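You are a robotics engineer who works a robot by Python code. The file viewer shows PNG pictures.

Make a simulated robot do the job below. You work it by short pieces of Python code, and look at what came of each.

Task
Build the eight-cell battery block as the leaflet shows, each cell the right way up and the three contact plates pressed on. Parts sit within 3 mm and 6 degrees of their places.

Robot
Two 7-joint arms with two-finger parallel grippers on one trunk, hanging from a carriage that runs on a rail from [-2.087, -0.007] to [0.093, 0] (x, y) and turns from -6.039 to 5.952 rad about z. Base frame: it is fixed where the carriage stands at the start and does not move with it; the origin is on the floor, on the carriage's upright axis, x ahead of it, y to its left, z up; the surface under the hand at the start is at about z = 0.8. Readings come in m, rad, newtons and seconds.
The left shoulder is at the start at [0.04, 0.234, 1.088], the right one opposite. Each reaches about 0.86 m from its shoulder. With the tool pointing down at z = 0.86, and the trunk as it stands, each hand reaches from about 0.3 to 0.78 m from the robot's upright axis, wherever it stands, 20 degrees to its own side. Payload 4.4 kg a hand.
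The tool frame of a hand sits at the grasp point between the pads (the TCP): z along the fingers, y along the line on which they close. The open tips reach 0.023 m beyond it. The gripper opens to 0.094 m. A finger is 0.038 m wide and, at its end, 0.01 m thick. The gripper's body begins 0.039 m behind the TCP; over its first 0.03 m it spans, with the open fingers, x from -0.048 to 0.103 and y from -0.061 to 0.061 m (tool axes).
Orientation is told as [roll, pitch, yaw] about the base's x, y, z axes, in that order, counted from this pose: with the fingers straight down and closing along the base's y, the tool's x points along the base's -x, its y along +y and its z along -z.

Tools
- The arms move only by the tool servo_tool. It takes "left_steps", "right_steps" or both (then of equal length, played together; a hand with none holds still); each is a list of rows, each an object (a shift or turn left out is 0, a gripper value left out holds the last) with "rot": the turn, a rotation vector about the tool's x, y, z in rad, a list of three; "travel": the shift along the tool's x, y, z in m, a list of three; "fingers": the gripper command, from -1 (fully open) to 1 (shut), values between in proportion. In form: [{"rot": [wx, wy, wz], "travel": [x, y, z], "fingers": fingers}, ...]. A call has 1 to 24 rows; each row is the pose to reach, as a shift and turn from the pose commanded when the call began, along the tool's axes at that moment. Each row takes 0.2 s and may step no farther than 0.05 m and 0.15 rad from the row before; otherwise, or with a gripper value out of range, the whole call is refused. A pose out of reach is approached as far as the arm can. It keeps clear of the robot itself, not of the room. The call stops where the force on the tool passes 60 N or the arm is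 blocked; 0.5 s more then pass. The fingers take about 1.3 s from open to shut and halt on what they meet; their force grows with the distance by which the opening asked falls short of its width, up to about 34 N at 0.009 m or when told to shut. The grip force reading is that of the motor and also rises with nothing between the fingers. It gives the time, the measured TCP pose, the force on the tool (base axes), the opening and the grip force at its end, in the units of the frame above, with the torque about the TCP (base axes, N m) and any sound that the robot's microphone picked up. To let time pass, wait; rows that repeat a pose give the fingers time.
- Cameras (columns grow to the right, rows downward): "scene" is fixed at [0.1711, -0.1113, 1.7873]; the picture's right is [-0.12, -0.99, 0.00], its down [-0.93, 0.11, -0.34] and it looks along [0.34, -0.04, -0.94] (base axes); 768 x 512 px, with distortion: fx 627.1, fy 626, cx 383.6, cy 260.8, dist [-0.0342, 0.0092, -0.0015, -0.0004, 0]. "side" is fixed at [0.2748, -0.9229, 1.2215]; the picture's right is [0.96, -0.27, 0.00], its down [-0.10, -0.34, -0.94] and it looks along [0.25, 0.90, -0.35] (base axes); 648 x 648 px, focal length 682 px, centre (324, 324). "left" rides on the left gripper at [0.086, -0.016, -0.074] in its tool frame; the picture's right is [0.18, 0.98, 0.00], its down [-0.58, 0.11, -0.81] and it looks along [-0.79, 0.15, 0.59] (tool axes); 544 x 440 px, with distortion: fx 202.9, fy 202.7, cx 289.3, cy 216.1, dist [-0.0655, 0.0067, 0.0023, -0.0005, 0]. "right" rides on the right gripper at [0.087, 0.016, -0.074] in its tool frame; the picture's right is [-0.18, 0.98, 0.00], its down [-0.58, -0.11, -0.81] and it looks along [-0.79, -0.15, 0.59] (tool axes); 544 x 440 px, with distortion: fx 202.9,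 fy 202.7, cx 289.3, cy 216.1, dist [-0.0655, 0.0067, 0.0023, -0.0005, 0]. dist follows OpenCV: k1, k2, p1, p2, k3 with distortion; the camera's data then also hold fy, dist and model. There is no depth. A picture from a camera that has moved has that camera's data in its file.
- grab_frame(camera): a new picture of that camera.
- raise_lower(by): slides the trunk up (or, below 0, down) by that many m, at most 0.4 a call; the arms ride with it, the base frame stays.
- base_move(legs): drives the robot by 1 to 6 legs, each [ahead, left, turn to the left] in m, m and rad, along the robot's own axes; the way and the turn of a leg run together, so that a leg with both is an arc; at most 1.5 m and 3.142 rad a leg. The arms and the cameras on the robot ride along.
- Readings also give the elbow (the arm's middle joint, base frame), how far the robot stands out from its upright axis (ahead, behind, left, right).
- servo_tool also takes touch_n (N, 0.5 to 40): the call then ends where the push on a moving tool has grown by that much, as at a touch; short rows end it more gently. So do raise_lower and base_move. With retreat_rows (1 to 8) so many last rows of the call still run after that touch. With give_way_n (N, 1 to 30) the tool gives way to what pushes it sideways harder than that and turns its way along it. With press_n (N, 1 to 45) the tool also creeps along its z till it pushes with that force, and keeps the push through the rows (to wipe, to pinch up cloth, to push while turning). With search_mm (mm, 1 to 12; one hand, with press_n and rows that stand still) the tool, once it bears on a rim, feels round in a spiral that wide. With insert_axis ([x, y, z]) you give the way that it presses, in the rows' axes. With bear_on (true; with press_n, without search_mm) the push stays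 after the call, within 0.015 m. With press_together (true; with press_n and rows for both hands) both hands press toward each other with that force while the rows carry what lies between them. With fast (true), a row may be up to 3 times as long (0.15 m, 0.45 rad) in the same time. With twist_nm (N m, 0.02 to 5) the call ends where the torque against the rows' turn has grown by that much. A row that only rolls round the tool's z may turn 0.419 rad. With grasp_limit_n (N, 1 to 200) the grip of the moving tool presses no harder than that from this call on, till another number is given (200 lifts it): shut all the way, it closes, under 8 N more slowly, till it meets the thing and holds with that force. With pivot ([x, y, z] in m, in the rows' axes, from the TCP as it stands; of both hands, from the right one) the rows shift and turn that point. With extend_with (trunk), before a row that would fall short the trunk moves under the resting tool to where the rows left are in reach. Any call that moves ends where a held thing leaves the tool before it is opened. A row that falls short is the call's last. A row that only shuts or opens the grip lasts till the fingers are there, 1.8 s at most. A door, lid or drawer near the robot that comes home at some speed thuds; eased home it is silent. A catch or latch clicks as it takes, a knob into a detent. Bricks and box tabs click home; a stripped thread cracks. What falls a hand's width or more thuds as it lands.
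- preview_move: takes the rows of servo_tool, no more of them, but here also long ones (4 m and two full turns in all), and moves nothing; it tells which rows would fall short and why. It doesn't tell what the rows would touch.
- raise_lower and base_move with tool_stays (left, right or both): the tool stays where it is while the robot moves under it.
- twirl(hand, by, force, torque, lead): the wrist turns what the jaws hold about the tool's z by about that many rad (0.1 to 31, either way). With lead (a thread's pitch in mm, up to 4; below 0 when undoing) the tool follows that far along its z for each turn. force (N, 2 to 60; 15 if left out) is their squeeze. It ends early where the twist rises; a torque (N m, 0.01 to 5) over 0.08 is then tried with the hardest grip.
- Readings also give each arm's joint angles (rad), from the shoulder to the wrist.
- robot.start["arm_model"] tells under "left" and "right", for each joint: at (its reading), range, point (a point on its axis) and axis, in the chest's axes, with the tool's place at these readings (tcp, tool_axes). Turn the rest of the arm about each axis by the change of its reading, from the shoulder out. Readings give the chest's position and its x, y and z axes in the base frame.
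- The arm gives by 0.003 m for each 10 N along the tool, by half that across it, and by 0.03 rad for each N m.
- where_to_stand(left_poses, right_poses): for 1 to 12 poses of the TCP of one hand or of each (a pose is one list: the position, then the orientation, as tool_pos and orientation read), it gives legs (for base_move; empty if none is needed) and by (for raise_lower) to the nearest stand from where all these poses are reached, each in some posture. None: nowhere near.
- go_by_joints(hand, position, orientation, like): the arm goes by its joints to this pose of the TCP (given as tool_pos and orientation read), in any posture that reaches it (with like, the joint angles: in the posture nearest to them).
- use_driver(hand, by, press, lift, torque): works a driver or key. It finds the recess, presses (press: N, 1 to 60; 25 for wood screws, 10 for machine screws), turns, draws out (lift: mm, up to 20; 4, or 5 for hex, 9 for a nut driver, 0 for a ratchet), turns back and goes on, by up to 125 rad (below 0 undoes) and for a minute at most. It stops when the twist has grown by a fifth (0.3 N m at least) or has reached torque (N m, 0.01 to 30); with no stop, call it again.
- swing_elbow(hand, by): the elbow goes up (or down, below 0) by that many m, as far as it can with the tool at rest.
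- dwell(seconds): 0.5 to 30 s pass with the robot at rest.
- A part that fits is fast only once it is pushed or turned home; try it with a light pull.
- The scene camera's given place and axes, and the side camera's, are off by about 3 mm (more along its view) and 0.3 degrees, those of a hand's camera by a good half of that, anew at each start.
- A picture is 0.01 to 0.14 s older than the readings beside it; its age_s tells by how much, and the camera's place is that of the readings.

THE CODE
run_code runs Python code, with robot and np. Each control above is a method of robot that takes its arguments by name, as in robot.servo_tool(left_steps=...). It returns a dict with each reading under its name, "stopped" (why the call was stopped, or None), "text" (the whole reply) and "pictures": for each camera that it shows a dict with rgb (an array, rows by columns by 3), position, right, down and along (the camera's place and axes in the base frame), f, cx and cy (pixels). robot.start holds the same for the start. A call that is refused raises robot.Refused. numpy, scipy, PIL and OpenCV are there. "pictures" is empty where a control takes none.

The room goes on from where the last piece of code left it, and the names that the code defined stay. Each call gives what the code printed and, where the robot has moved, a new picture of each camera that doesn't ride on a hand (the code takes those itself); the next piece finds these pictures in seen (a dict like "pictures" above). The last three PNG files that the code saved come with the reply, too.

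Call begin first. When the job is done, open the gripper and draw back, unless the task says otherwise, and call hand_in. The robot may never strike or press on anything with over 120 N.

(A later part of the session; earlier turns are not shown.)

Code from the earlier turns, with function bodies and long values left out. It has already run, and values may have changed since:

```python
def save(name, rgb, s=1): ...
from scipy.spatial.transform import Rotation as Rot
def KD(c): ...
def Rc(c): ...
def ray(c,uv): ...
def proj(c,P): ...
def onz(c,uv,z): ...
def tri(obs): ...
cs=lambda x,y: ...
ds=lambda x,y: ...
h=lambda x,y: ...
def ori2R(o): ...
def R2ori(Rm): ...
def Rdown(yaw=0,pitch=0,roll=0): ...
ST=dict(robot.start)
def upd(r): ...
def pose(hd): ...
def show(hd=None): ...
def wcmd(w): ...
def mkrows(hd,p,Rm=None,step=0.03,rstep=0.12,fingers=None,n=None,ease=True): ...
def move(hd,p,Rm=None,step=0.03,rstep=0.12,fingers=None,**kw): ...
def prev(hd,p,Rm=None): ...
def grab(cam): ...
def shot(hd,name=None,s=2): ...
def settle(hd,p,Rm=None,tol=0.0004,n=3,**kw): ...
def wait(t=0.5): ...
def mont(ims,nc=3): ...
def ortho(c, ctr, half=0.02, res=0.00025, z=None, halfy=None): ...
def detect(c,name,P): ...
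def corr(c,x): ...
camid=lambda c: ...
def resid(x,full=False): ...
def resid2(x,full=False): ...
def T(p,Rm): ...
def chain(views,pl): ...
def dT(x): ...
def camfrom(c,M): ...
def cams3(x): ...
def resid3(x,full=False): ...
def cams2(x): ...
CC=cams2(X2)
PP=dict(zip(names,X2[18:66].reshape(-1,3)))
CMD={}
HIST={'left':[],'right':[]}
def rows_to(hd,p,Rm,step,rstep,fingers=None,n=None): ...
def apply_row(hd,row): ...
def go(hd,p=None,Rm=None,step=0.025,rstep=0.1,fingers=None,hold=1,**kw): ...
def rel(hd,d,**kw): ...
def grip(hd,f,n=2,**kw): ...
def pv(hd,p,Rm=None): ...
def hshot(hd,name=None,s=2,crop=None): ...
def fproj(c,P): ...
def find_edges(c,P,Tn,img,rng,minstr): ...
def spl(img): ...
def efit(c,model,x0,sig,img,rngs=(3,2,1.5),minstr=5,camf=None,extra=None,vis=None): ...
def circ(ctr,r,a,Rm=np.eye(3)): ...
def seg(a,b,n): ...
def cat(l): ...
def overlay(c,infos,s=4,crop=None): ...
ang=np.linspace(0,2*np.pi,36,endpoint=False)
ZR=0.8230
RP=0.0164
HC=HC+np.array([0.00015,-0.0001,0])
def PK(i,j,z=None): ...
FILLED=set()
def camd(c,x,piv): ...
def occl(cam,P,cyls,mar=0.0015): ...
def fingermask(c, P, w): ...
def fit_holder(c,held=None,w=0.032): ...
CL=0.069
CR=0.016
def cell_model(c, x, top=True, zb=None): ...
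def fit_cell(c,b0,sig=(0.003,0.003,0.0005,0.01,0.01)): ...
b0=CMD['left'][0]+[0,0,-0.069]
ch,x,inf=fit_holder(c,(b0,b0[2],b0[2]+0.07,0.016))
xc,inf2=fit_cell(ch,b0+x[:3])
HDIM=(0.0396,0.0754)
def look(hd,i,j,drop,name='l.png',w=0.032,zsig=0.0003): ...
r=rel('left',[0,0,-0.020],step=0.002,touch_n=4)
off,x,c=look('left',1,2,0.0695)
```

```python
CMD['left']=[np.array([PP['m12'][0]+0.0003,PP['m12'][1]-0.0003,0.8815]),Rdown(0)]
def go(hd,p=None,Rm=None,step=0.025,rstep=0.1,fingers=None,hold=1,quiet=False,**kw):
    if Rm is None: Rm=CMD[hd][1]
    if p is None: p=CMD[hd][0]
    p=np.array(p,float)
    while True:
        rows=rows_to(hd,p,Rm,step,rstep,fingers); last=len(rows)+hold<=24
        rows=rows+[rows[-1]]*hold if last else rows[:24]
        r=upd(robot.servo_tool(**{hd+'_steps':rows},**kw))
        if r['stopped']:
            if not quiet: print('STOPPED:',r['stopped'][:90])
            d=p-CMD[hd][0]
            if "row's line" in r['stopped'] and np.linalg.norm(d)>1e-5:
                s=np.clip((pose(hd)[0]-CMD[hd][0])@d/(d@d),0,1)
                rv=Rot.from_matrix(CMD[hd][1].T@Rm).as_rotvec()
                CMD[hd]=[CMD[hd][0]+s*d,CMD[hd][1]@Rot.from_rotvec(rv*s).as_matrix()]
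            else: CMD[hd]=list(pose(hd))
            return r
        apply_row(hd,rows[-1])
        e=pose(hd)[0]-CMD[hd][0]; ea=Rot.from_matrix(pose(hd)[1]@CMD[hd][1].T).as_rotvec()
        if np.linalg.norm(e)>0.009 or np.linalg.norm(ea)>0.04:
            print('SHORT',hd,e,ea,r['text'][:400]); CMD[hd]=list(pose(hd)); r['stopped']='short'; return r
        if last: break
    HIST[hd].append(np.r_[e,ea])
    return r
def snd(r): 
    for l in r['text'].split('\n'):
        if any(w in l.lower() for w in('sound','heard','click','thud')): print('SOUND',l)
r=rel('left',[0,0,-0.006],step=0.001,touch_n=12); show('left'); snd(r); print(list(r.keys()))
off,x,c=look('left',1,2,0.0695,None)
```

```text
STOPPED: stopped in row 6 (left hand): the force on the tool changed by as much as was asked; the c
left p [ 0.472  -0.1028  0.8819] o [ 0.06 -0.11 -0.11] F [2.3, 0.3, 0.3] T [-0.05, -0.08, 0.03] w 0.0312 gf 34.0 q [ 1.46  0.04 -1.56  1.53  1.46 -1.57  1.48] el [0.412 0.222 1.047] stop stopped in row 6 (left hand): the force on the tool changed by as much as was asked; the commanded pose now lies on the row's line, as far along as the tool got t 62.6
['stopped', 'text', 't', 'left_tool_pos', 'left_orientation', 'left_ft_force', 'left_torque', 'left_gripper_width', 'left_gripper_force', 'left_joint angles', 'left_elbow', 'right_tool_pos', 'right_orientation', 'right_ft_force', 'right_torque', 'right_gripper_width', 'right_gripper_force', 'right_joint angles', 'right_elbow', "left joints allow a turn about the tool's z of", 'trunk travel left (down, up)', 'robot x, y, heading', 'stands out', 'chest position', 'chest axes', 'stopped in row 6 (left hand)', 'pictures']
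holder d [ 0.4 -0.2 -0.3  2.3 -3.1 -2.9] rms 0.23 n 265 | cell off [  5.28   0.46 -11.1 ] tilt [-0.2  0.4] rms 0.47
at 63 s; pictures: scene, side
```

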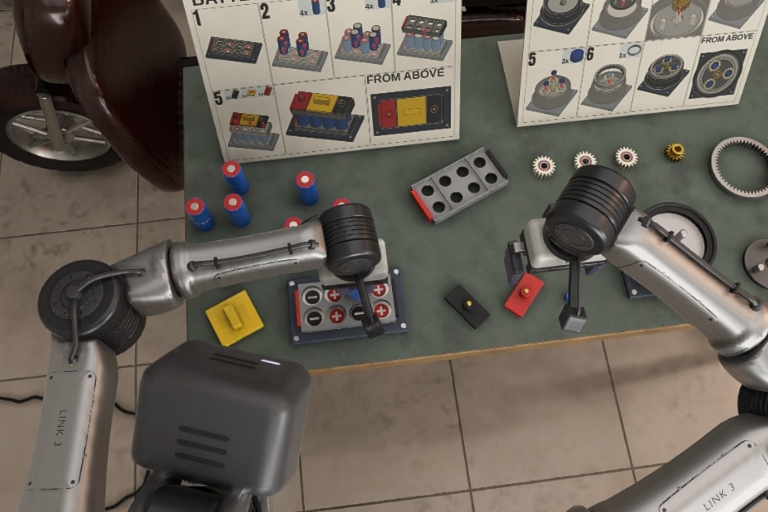

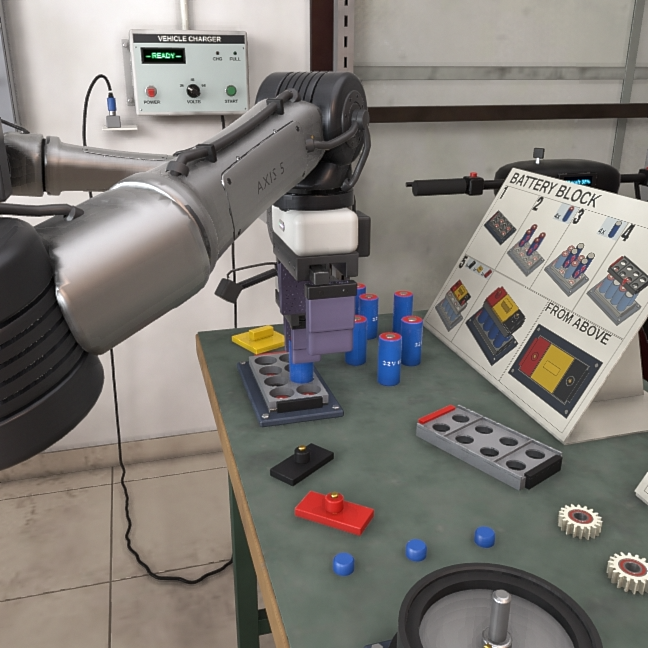

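```python
def release(hd,w=0.046,up=0.05):
    grip(hd,wcmd(w),2); rel(hd,[0,0,up],step=0.0125)
release('left',up=0.06); FILLED.add((1,2)); show('left')
cA=hshot('left')
def pick(hd,P,yaw=0,z=0.868,w=0.054,zs=0.96,name=None,det=True,lift=True):
    Rm=Rdown(yaw); P=np.array(P,float)
    if CMD[hd][0][2]<zs-0.002: go(hd,[*CMD[hd][0][:2],zs])
    r=go(hd,[P[0],P[1],zs],Rm,fingers=wcmd(w)); assert not r['stopped']
    r=go(hd,[P[0],P[1],0.905],step=0.02); assert not r['stopped']
    c=hshot(hd); d=np.zeros(3)
    if det:
        uv,_=detect(c,'X',P); assert uv is not None
        d=onz(c,uv,P[2])-P; print('seen off',np.round(d*1000,1)); assert np.linalg.norm(d)<0.005
    r=go(hd,[P[0]+d[0],P[1]+d[1],0.90],step=0.02)
    r=go(hd,[P[0]+d[0],P[1]+d[1],z],step=0.008,touch_n=5); assert not r['stopped']
    grip(hd,wcmd(0.036),2); grip(hd,1,2); show(hd)
    assert 0.027<ST[hd+'_gripper_width']<0.034
    if lift: rel(hd,[0,0,0.02],step=0.007); go(hd,[*CMD[hd][0][:2],zs+0.01])
    return c
pick('left',PP['B'])
def over(hd,i,j,drop,yaw=0,h=0.005):
    P=PK(i,j); zs=CMD[hd][0][2]
    r=go(hd,[P[0],P[1],zs],Rdown(yaw)); assert not r['stopped']
    r=go(hd,[P[0],P[1],ZR+drop+0.02],step=0.015,touch_n=5); assert not r['stopped']
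    r=go(hd,[P[0],P[1],ZR+drop+h],step=0.005,touch_n=3); assert not r['stopped']
over('left',1,0,0.069)
off,x,c=look('left',1,0,0.069)
```

```text
left p [ 0.4731 -0.1011  0.9413] o [ 0.06 -0.11 -0.11] F [-0.5, 0.0, -0.1] T [0.01, 0.03, -0.05] w 0.046 gf 0.0 q [ 1.54  0.04 -1.49  1.54  1.53 -1.66  1.49] el [0.416 0.219 1.078] stop None t 65.4
seen off [ 0.1 -0.1  0. ]
left p [ 0.6    -0.0927  0.868 ] o [ 0.06 -0.11 -0.23] F [0.4, -0.1, 0.3] T [0.0, 0.03, -0.01] w 0.0312 gf 33.6 q [ 1.45 -0.09 -1.54  0.95  1.45 -1.53  1.03] el [0.407 0.171 1.046] stop None t 73.2
holder d [-0.3  0.3  0.4  4.3  0.9 -5.2] rms 0.22 n 238 | cell off [0.47 0.34 5.17] tilt [ 0.4 -0.4] rms 0.36
at 81 s; pictures: scene, side, l.png
```

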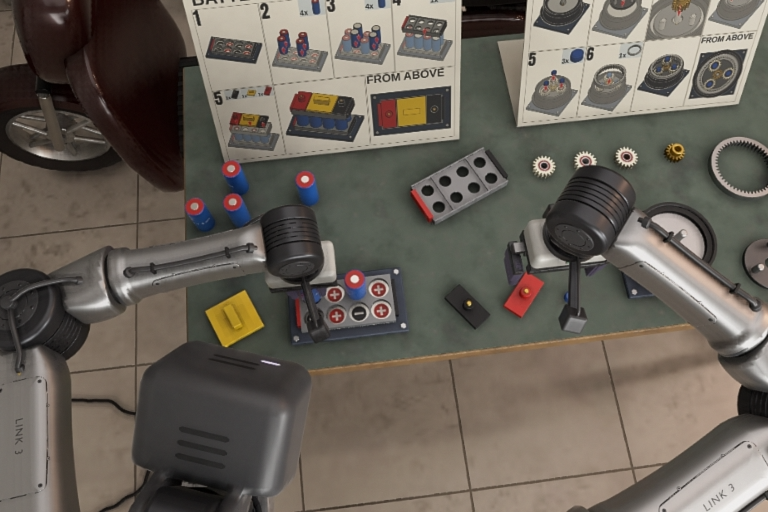

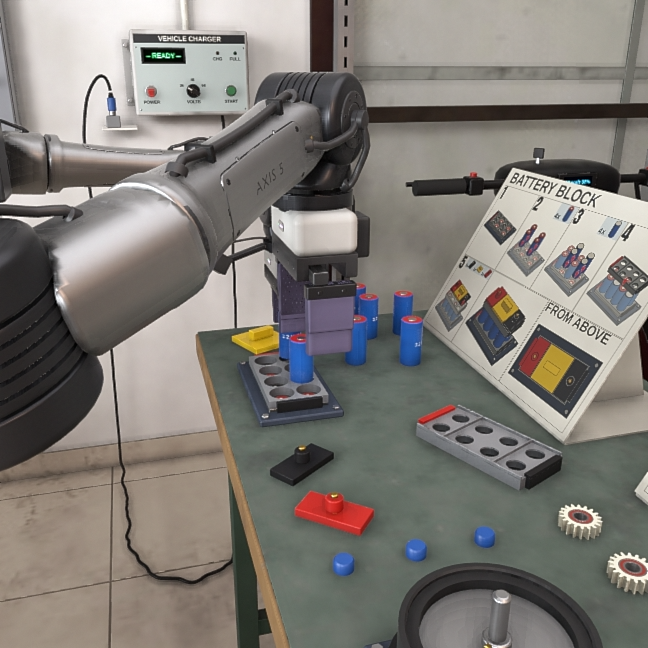

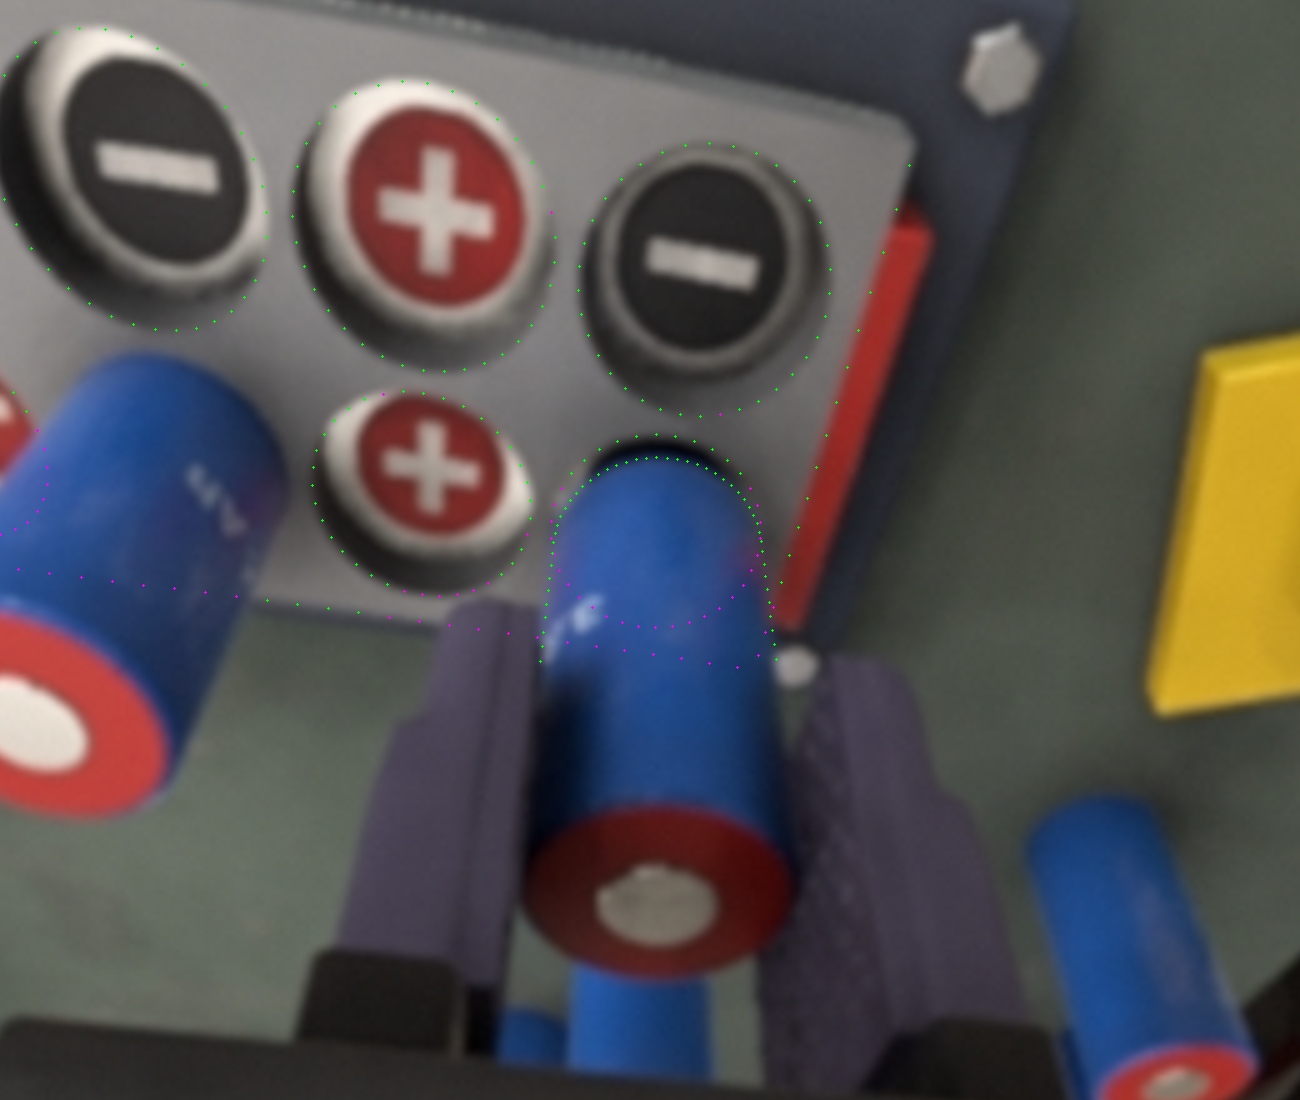

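```python
def align(hd,i,j,drop,tol=0.0002,n=4,**kw):
    for k in range(n):
        off,x,c=look(hd,i,j,drop,**kw)
        if np.linalg.norm(off[:2])<tol: return off
        assert np.linalg.norm(off[:2])<0.005
        rel(hd,[-off[0],-off[1],0],hold=2)
    return off
def seat(hd,off,depth=0.0105):
    z0=CMD[hd][0][2]
    r=rel(hd,[0,0,-(off[2]+depth+0.005)],step=0.002,touch_n=4,quiet=True); snd(r)
    d=z0-CMD[hd][0][2]-off[2]; print('went in %.1f mm'%(d*1000)); show(hd)
    if d>depth-0.003:
        r=rel(hd,[0,0,-0.006],step=0.001,touch_n=10,quiet=True); snd(r)
        d=z0-CMD[hd][0][2]-off[2]; print('after press %.1f mm'%(d*1000))
    return d
off=align('left',1,0,0.069)
d=seat('left',off)
```

```text
holder d [-0.2  0.2  0.4  4.4  0.6 -5.2] rms 0.21 n 239 | cell off [0.53 0.3  5.11] tilt [ 0.2 -0.5] rms 0.40
holder d [ 0.2  0.3 -0.1  4.1  0.8 -5.4] rms 0.22 n 235 | cell off [0.45 0.04 4.66] tilt [-0.3 -0.8] rms 0.39
holder d [ 0.5  0.3  0.4  4.   0.2 -5.1] rms 0.21 n 232 | cell off [0.3  0.15 5.09] tilt [ 1.  -0.1] rms 0.43
holder d [ 0.9  0.5  0.4  3.7  0.4 -5.6] rms 0.21 n 223 | cell off [0.32 0.2  5.18] tilt [-0.6 -0.5] rms 0.36
went in 9.0 mm
left p [ 0.4708 -0.0304  0.8828] o [ 0.06 -0.11 -0.23] F [-0.2, 0.3, 0.9] T [0.03, 0.0, 0.05] w 0.031 gf 34.1 q [ 1.44  0.23 -1.54  1.71  1.45 -1.59  1.47] el [0.41  0.29  1.041] stop stopped in row 11 (left hand): the force on the tool changed by as much as was asked; the commanded pose now lies on the row's line, as far along as the tool got t 86.3
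after press 9.0 mm
at 88 s; pictures: scene, side, l.png
```

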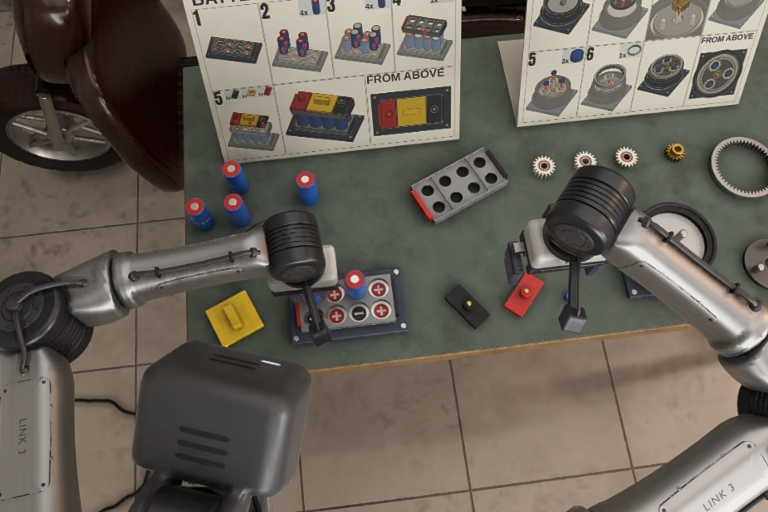

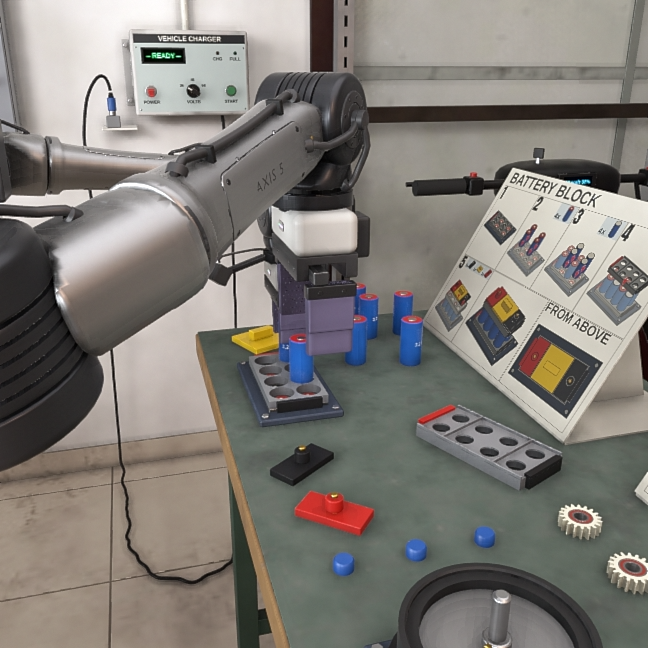

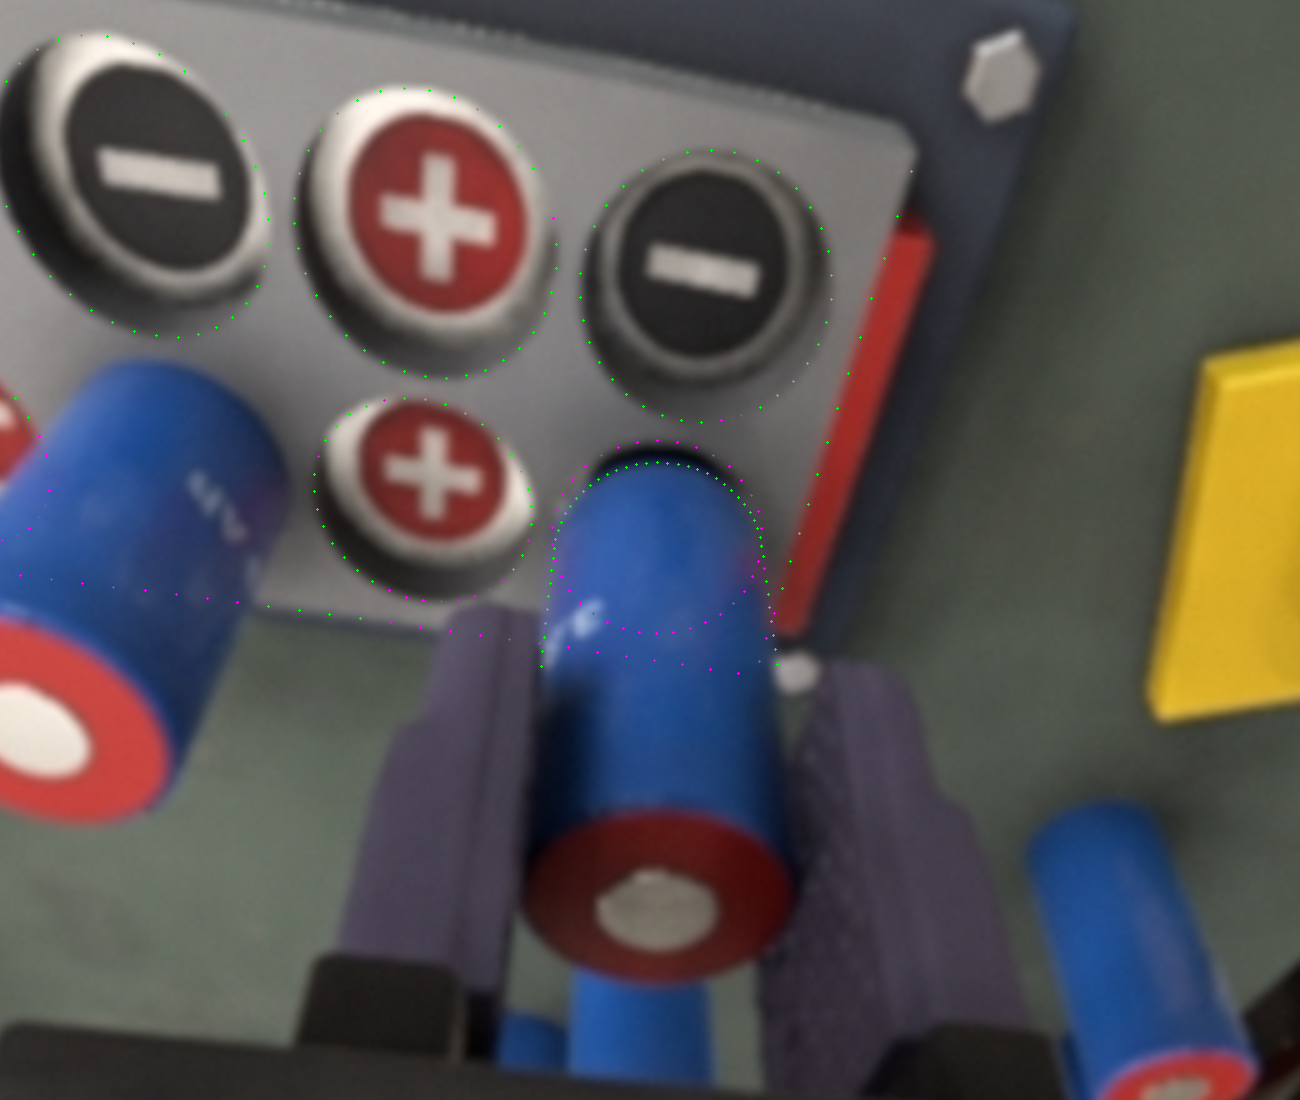

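```python
off,x,c=look('left',1,0,0.069,None)
release('left',up=0.06); FILLED.add((1,0))
pick('left',PP['C'])
over('left',0,2,0.069)
off=align('left',0,2,0.069,tol=0.0003,n=3)
```

```text
holder d [ 0.9  0.1 -0.8  3.4 -1.4 -5. ] rms 0.22 n 219 | cell off [ 4.92  0.08 -9.76] tilt [1.  0.6] rms 0.53
seen off [1.4 1.4 0. ]
left p [ 0.5783 -0.0126  0.8667] o [ 0.06 -0.11 -0.23] F [-0.3, 0.8, 1.2] T [0.01, 0.01, 0.0] w 0.0315 gf 33.7 q [ 1.41  0.17 -1.51  1.3   1.41 -1.57  1.12] el [0.409 0.27  1.038] stop None t 98.2
holder d [ 0.2  0.1 -0.6  3.7 -5.9 -1.7] rms 0.23 n 137 | cell off [-0.29  0.15  4.1 ] tilt [ 1.2 -0.5] rms 0.30
holder d [-0.1  0.2 -0.5  4.4 -6.6 -1.8] rms 0.23 n 140 | cell off [-0.3   0.01  4.21] tilt [ 1.8 -0.4] rms 0.33
holder d [-0.5  0.2 -0.9  3.4 -6.2 -1.1] rms 0.23 n 142 | cell off [-0.32  0.04  3.77] tilt [ 0.8 -0.5] rms 0.28
at 109 s; pictures: scene, side, l.png
```

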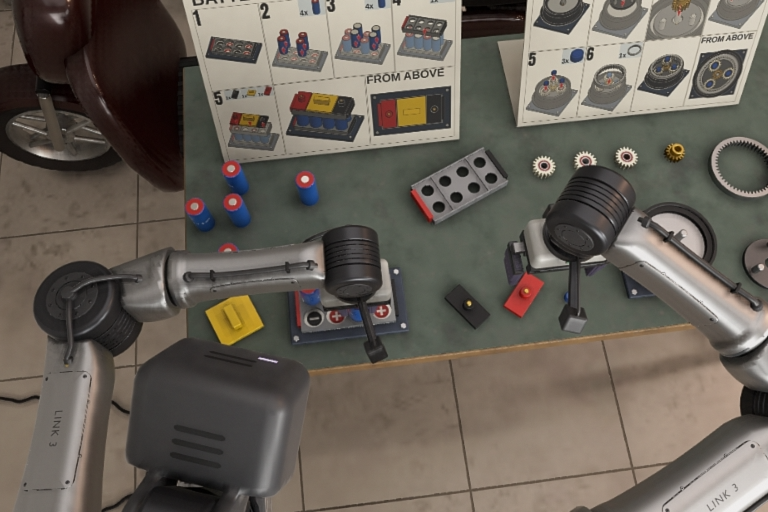

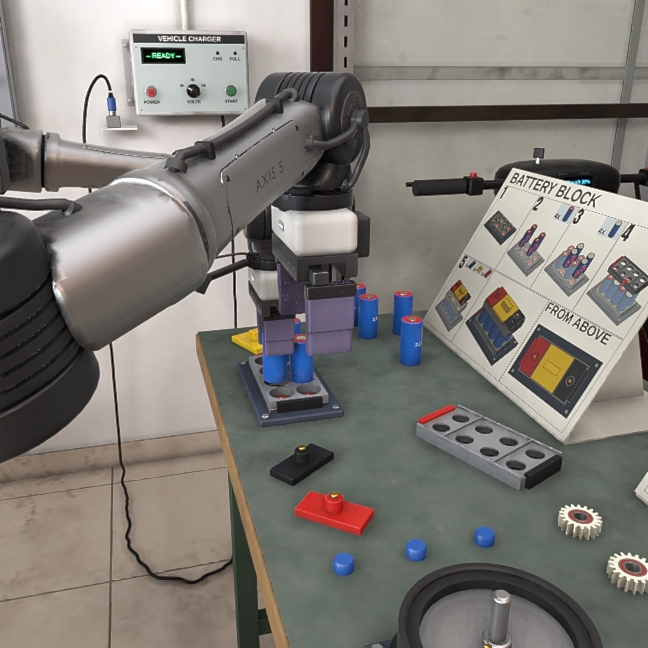

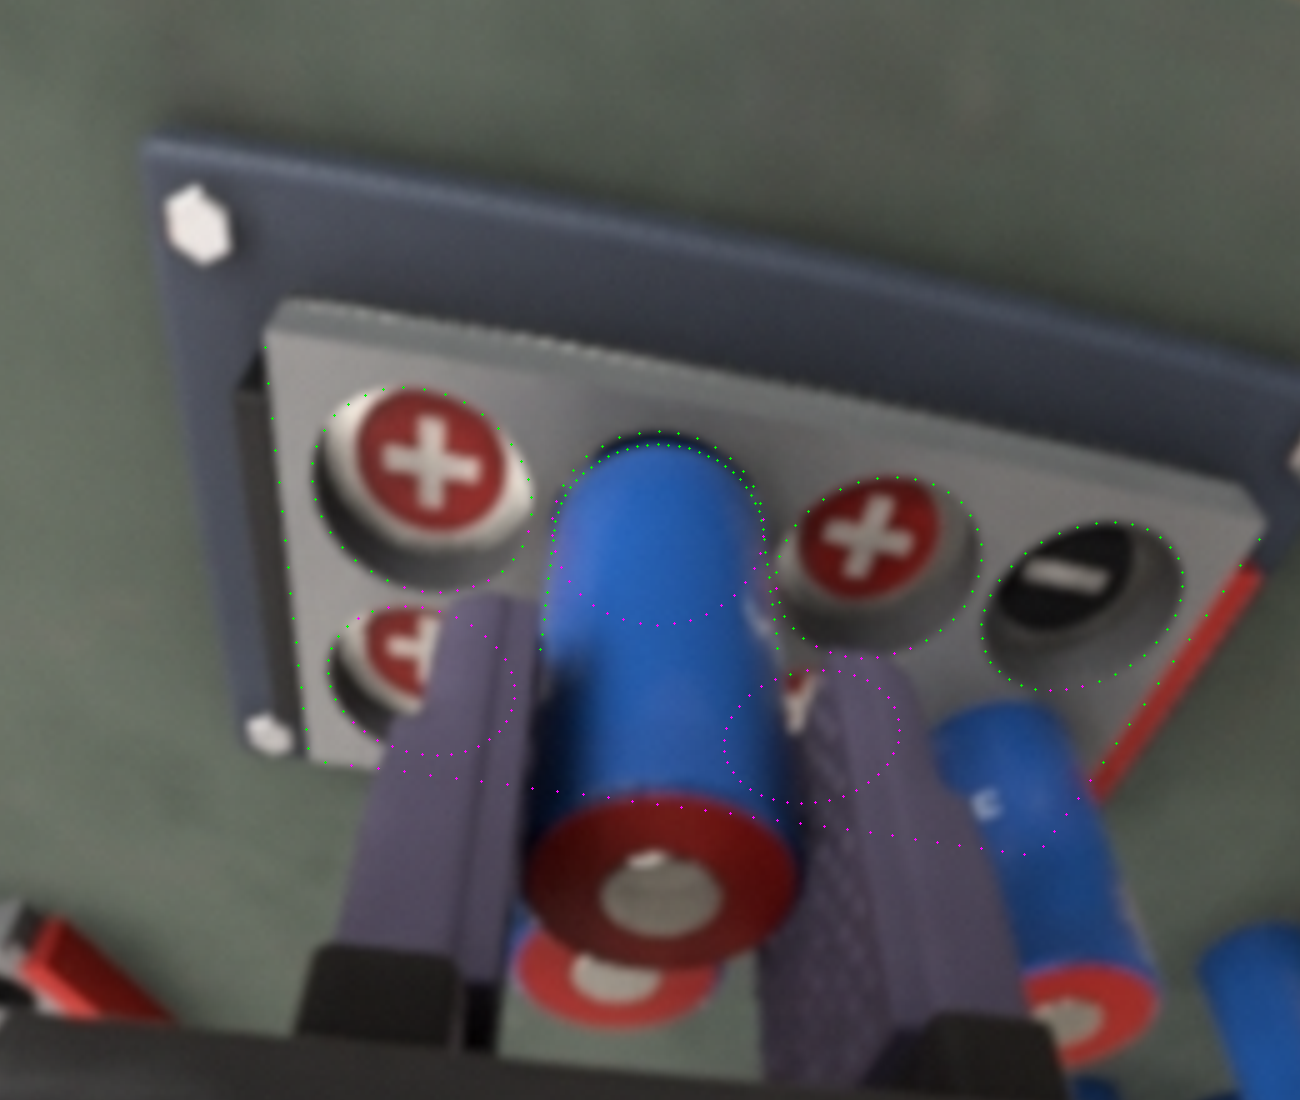

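```python
d=seat('left',off)
off,x,c=look('left',0,2,0.069,None)
if d>0.008:
    release('left',up=0.06); FILLED.add((0,2))
    pick('left',PP['D'])
    over('left',0,0,0.069)
    off=align('left',0,0,0.069,tol=0.0003,n=3)
```

```text
went in 11.6 mm
left p [ 0.435  -0.102   0.8816] o [ 0.06 -0.11 -0.11] F [-0.1, -0.6, -0.3] T [-0.02, 0.0, 0.02] w 0.0315 gf 33.9 q [ 1.41  0.06 -1.54  1.65  1.42 -1.6   1.58] el [0.41  0.225 1.037] stop stopped in row 10 (left hand): the force on the tool changed by as much as was asked; the commanded pose now lies on the row's line, as far along as the tool got t 111.4
after press 11.6 mm
holder d [-0.6  0.3 -0.8  2.3 -3.9 -2.7] rms 0.20 n 119 | cell off [  4.92   0.43 -11.01] tilt [-0.5  1. ] rms 0.46
seen off [2.4 0.1 0. ]
left p [ 0.6586 -0.0383  0.8668] o [ 0.06  0.   -0.29] F [-0.5, 0.7, 1.3] T [0.0, 0.02, -0.01] w 0.0314 gf 33.7 q [ 1.44 -0.09 -1.5   0.7   1.42 -1.52  0.78] el [0.402 0.17  1.053] stop None t 124.0
holder d [-0.4  0.6  1.   5.9 -3.1 -1.9] rms 0.22 n 95 | cell off [-1.87  0.77  5.89] tilt [-1.5 -1.1] rms 0.28
holder d [-0.9  0.   0.4  7.3 -3.9 -0.5] rms 0.19 n 98 | cell off [-0.61 -0.57  5.21] tilt [ 0.  -0.9] rms 0.32
holder d [-0.5  0.7  1.   6.7 -6.3  0.1] rms 0.22 n 92 | cell off [0.39 0.67 5.8 ] tilt [ 0.2 -0.9] rms 0.24
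at 134 s; pictures: scene, side, l.png
```

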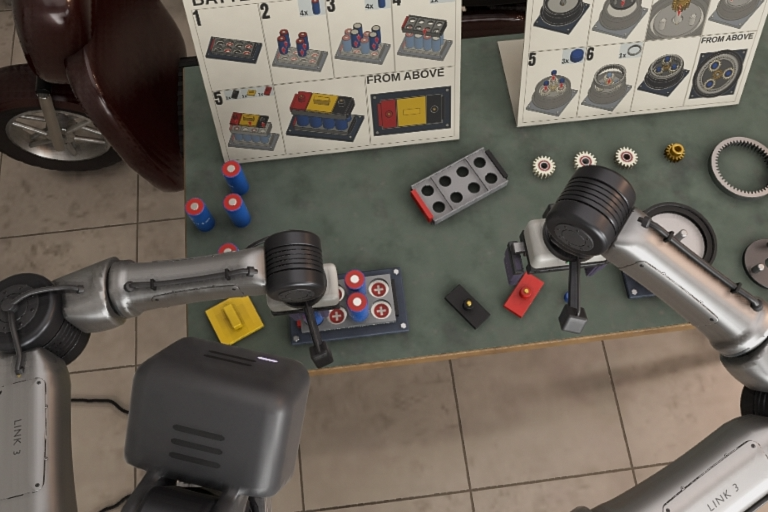

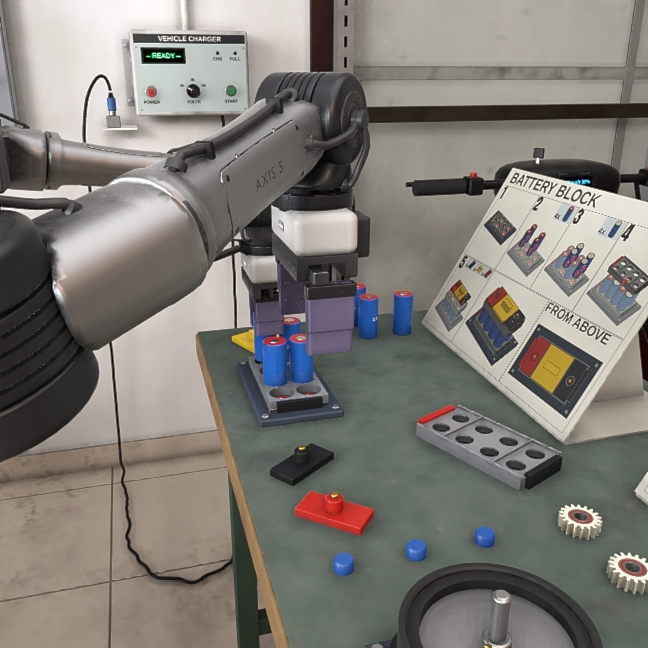

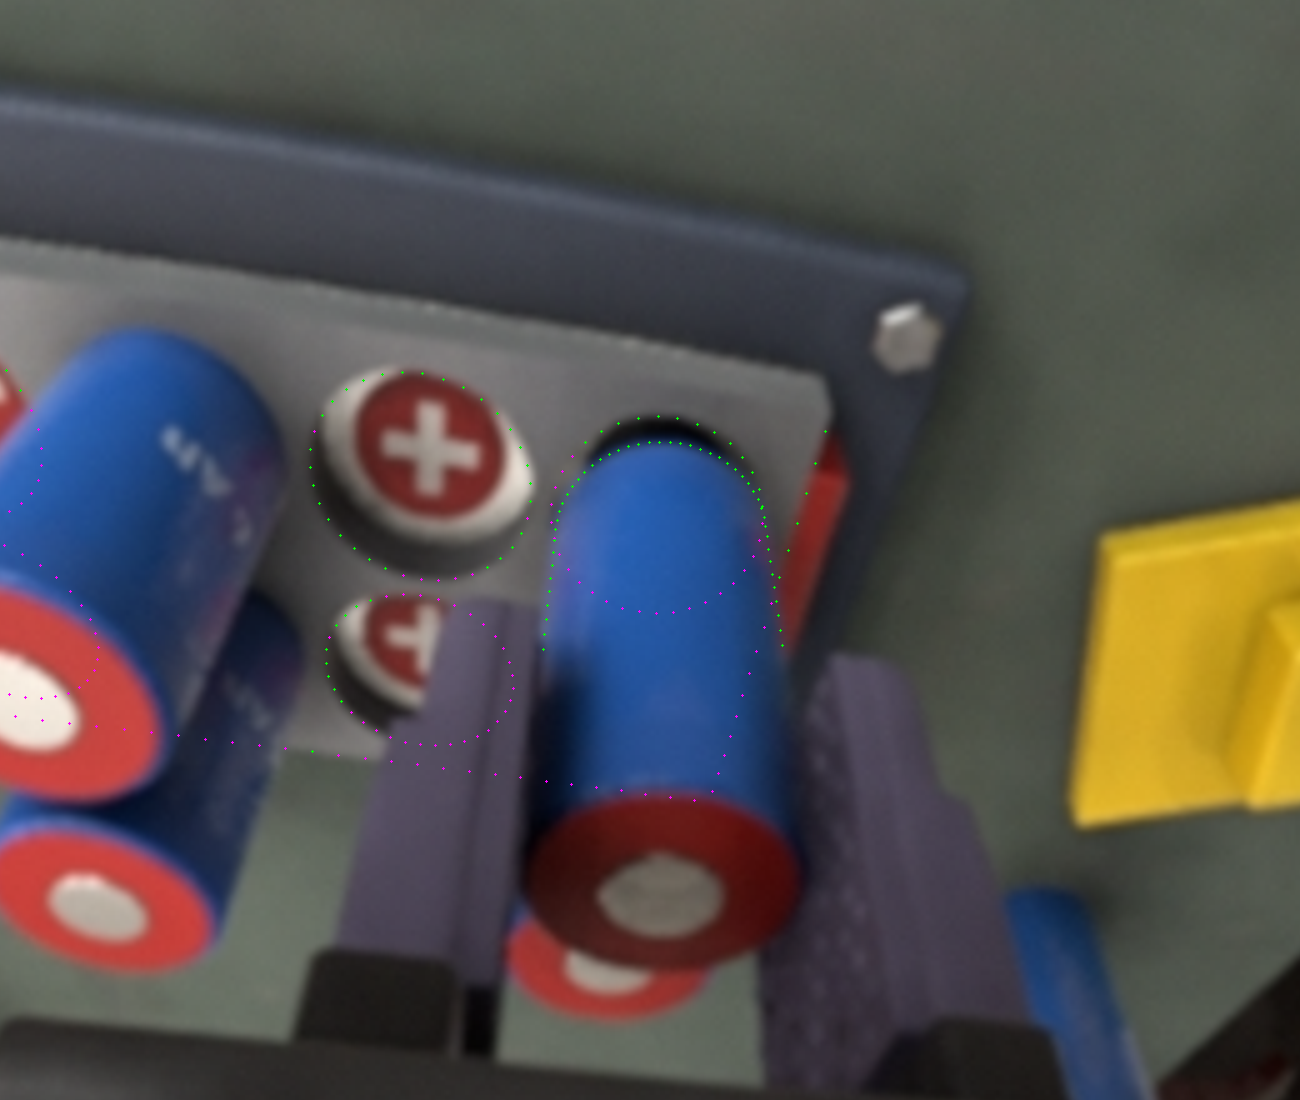

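```python
def align(hd,i,j,drop,tol=0.0003,n=4,gain=0.7,**kw):
    for k in range(n+1):
        wait(0.5)
        off,x,c=look(hd,i,j,drop,**kw)
        if np.linalg.norm(off[:2])<tol or k==n: return off
        assert np.linalg.norm(off[:2])<0.005
        g=1 if np.linalg.norm(off[:2])>0.0015 else gain
        rel(hd,[-g*off[0],-g*off[1],0],hold=1)
off=align('left',0,0,0.069)
if np.linalg.norm(off[:2])<0.0005:
    d=seat('left',off); off,x,c=look('left',0,0,0.069,None)
```

```text
holder d [-0.5  0.2 -0.1  6.  -4.7  0.1] rms 0.19 n 97 | cell off [-0.01 -0.45  4.73] tilt [ 0.5 -1. ] rms 0.29
holder d [-0.5 -0.1  0.2  7.8 -5.1  0.8] rms 0.21 n 96 | cell off [-0.07 -0.47  5.05] tilt [ 0.1 -1.1] rms 0.28
holder d [-0.6 -0.5  0.1  6.9 -4.9  0.4] rms 0.22 n 98 | cell off [-0.05 -0.5   4.9 ] tilt [ 0.8 -1. ] rms 0.29
holder d [-0.5  0.3 -0.5  6.5 -5.2  0.4] rms 0.21 n 97 | cell off [0.04 0.58 4.36] tilt [-0.1 -0.9] rms 0.31
holder d [-0.6  0.6  0.2  7.5 -6.   0.4] rms 0.19 n 94 | cell off [-0.04  0.54  4.97] tilt [-0.6 -0.9] rms 0.27
at 139 s; pictures: scene, side, l.png
```

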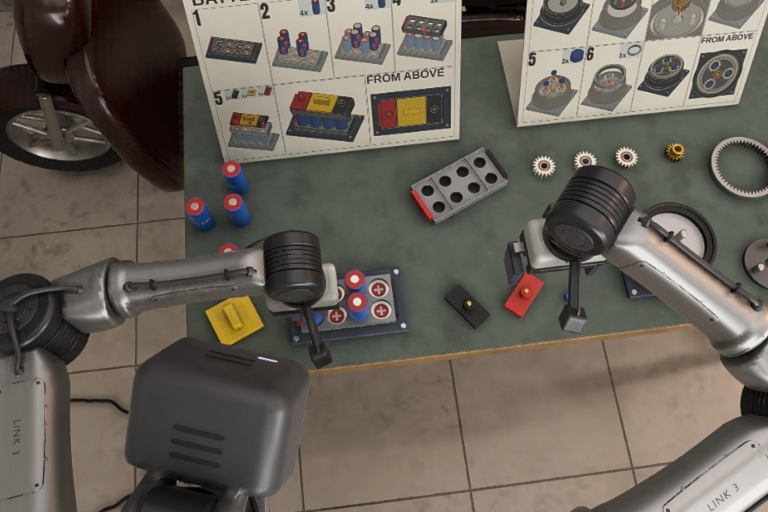

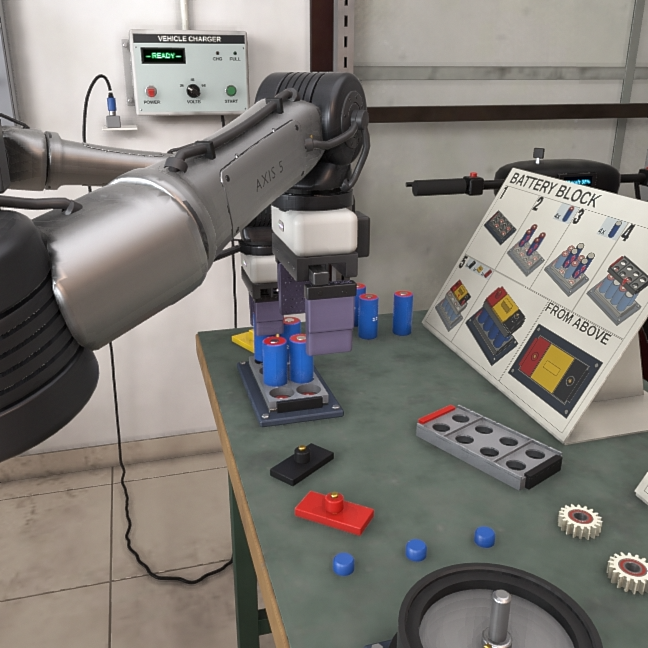

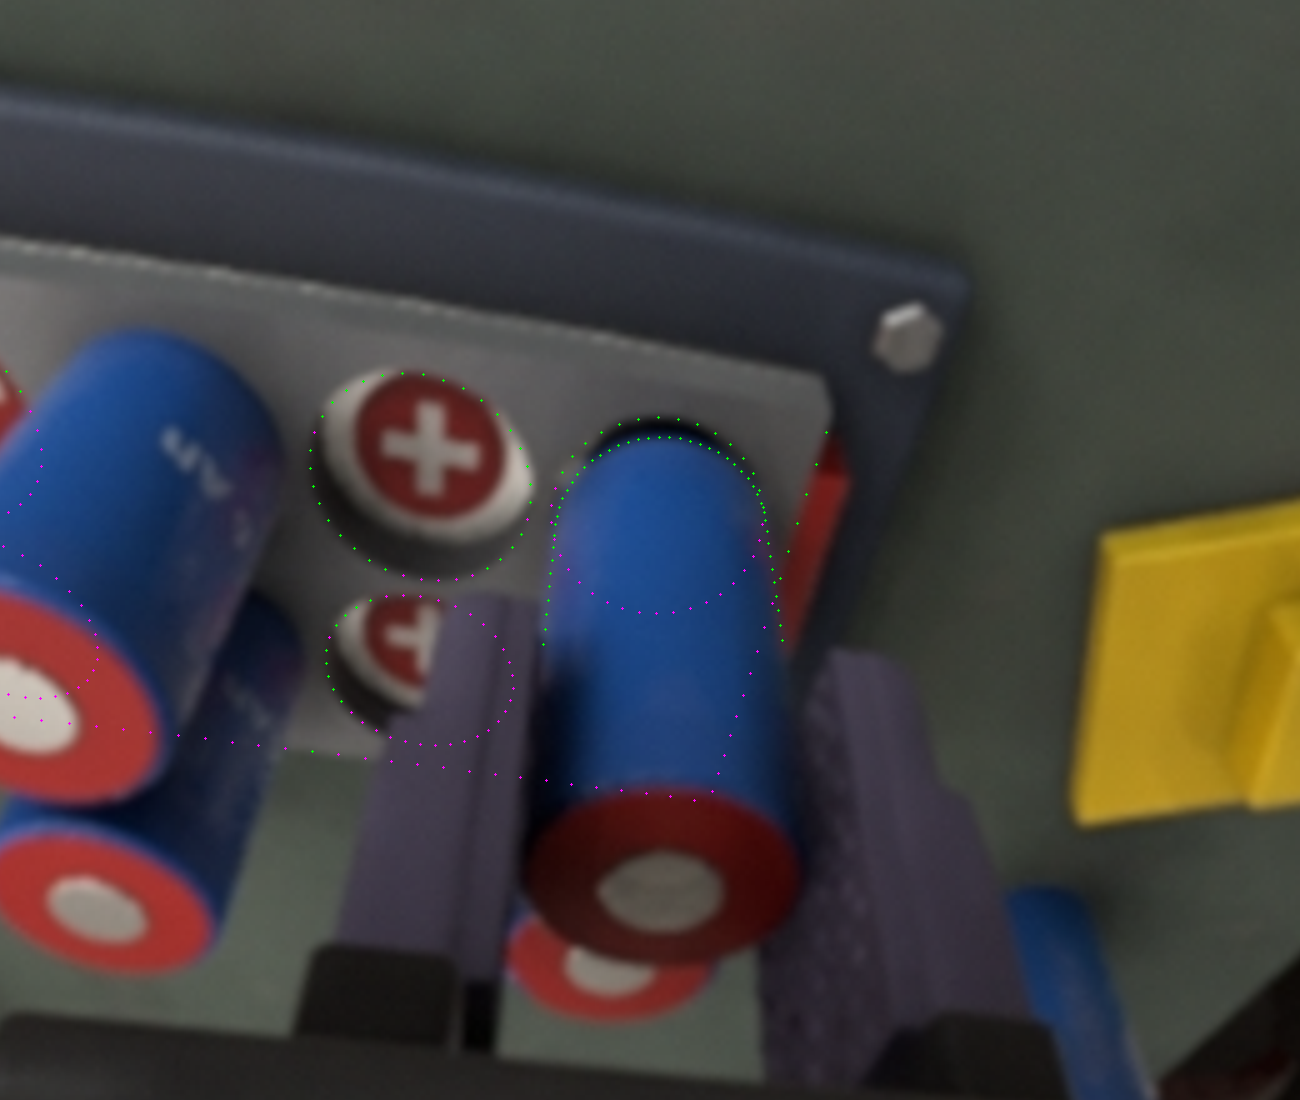

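```python
rel('left',[0,-0.00015,0])
d=seat('left',off); off,x,c=look('left',0,0,0.069)
```

```text
went in 10.5 mm
left p [ 0.4367 -0.03    0.8815] o [-0.06  0.   -0.29] F [-0.3, 0.1, -0.1] T [-0.04, 0.01, -0.01] w 0.0314 gf 33.8 q [ 1.39  0.25 -1.52  1.82  1.4  -1.62  1.56] el [0.407 0.298 1.034] stop stopped in row 11 (left hand): the force on the tool changed by as much as was asked; the commanded pose now lies on the row's line, as far along as the tool got t 142.1
after press 10.5 mm
holder d [-0.5 -0.1 -0.1  4.4 -2.8 -4.4] rms 0.20 n 86 | cell off [  5.03   0.24 -10.46] tilt [0.8 0.4] rms 0.60
at 144 s; pictures: scene, side, l.png
```

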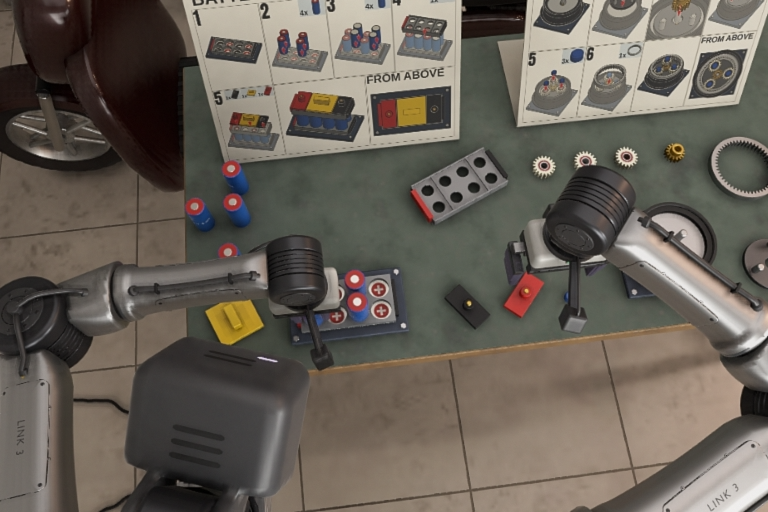

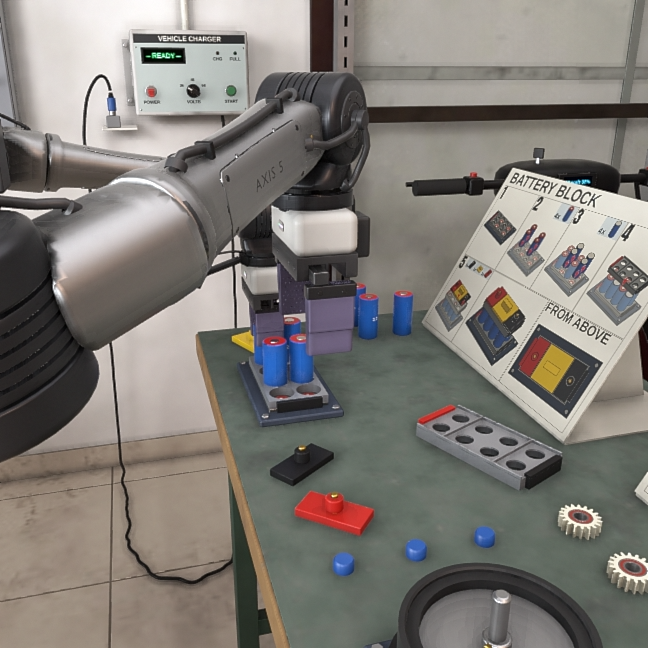

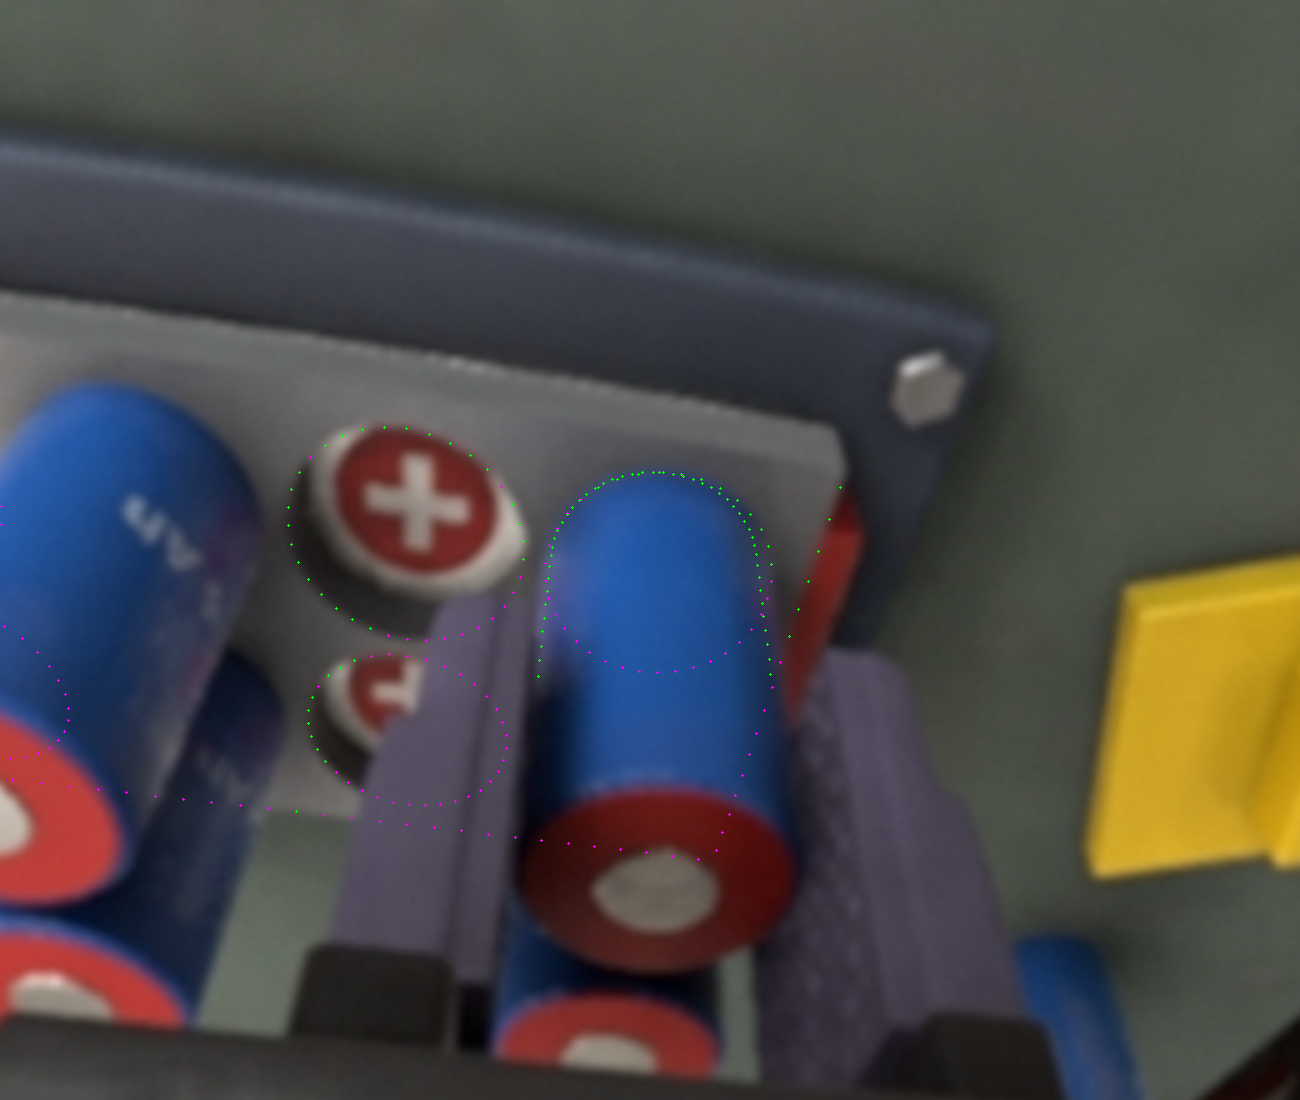

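```python
release('left',up=0.06); FILLED.add((0,0))
pick('left',PP['E'])
go('left',[0.50,0.10,1.03])
RL=Rdown(0,0,-90); RR=Rdown(0,0,90)
HO=np.array([0.50,-0.03,1.06])
print(pv('left',HO+[0,0.0345,0],RL))
print(pv('right',HO+[0,-0.0345-0.08,0],RR))
show()
```

```text
seen off [2.1 1.4 0. ]
left p [0.5448 0.0922 0.8666] o [-0.06  0.   -0.29] F [-0.2, 1.4, 0.3] T [0.0, -0.02, -0.02] w 0.0311 gf 34.1 q [ 1.37  0.47 -1.48  1.62  1.39 -1.58  1.14] el [0.379 0.376 1.034] stop None t 154.6
every row is in reach
every row is in reach
left p [0.5007 0.1    1.0291] o [-0.06  0.   -0.29] F [0.4, 0.2, -1.1] T [0.01, 0.03, -0.02] w 0.0311 gf 34.2 q [ 1.62  0.53 -1.39  1.79  1.66 -1.76  1.27] el [0.377 0.397 1.127] stop None t 158.5
right p [ 0.4192 -0.3613  1.0212] o [-0.23 -0.17  0.23] F [0.1, 0.0, 0.3] T [0.01, 0.01, 0.02] w 0.0938 gf 0.0 q [ 1.51  1.24 -1.25  2.09  1.68 -1.81  0.85] el [ 0.192 -0.579  1.104] stop None t 158.5
at 158 s; pictures: scene, side
```

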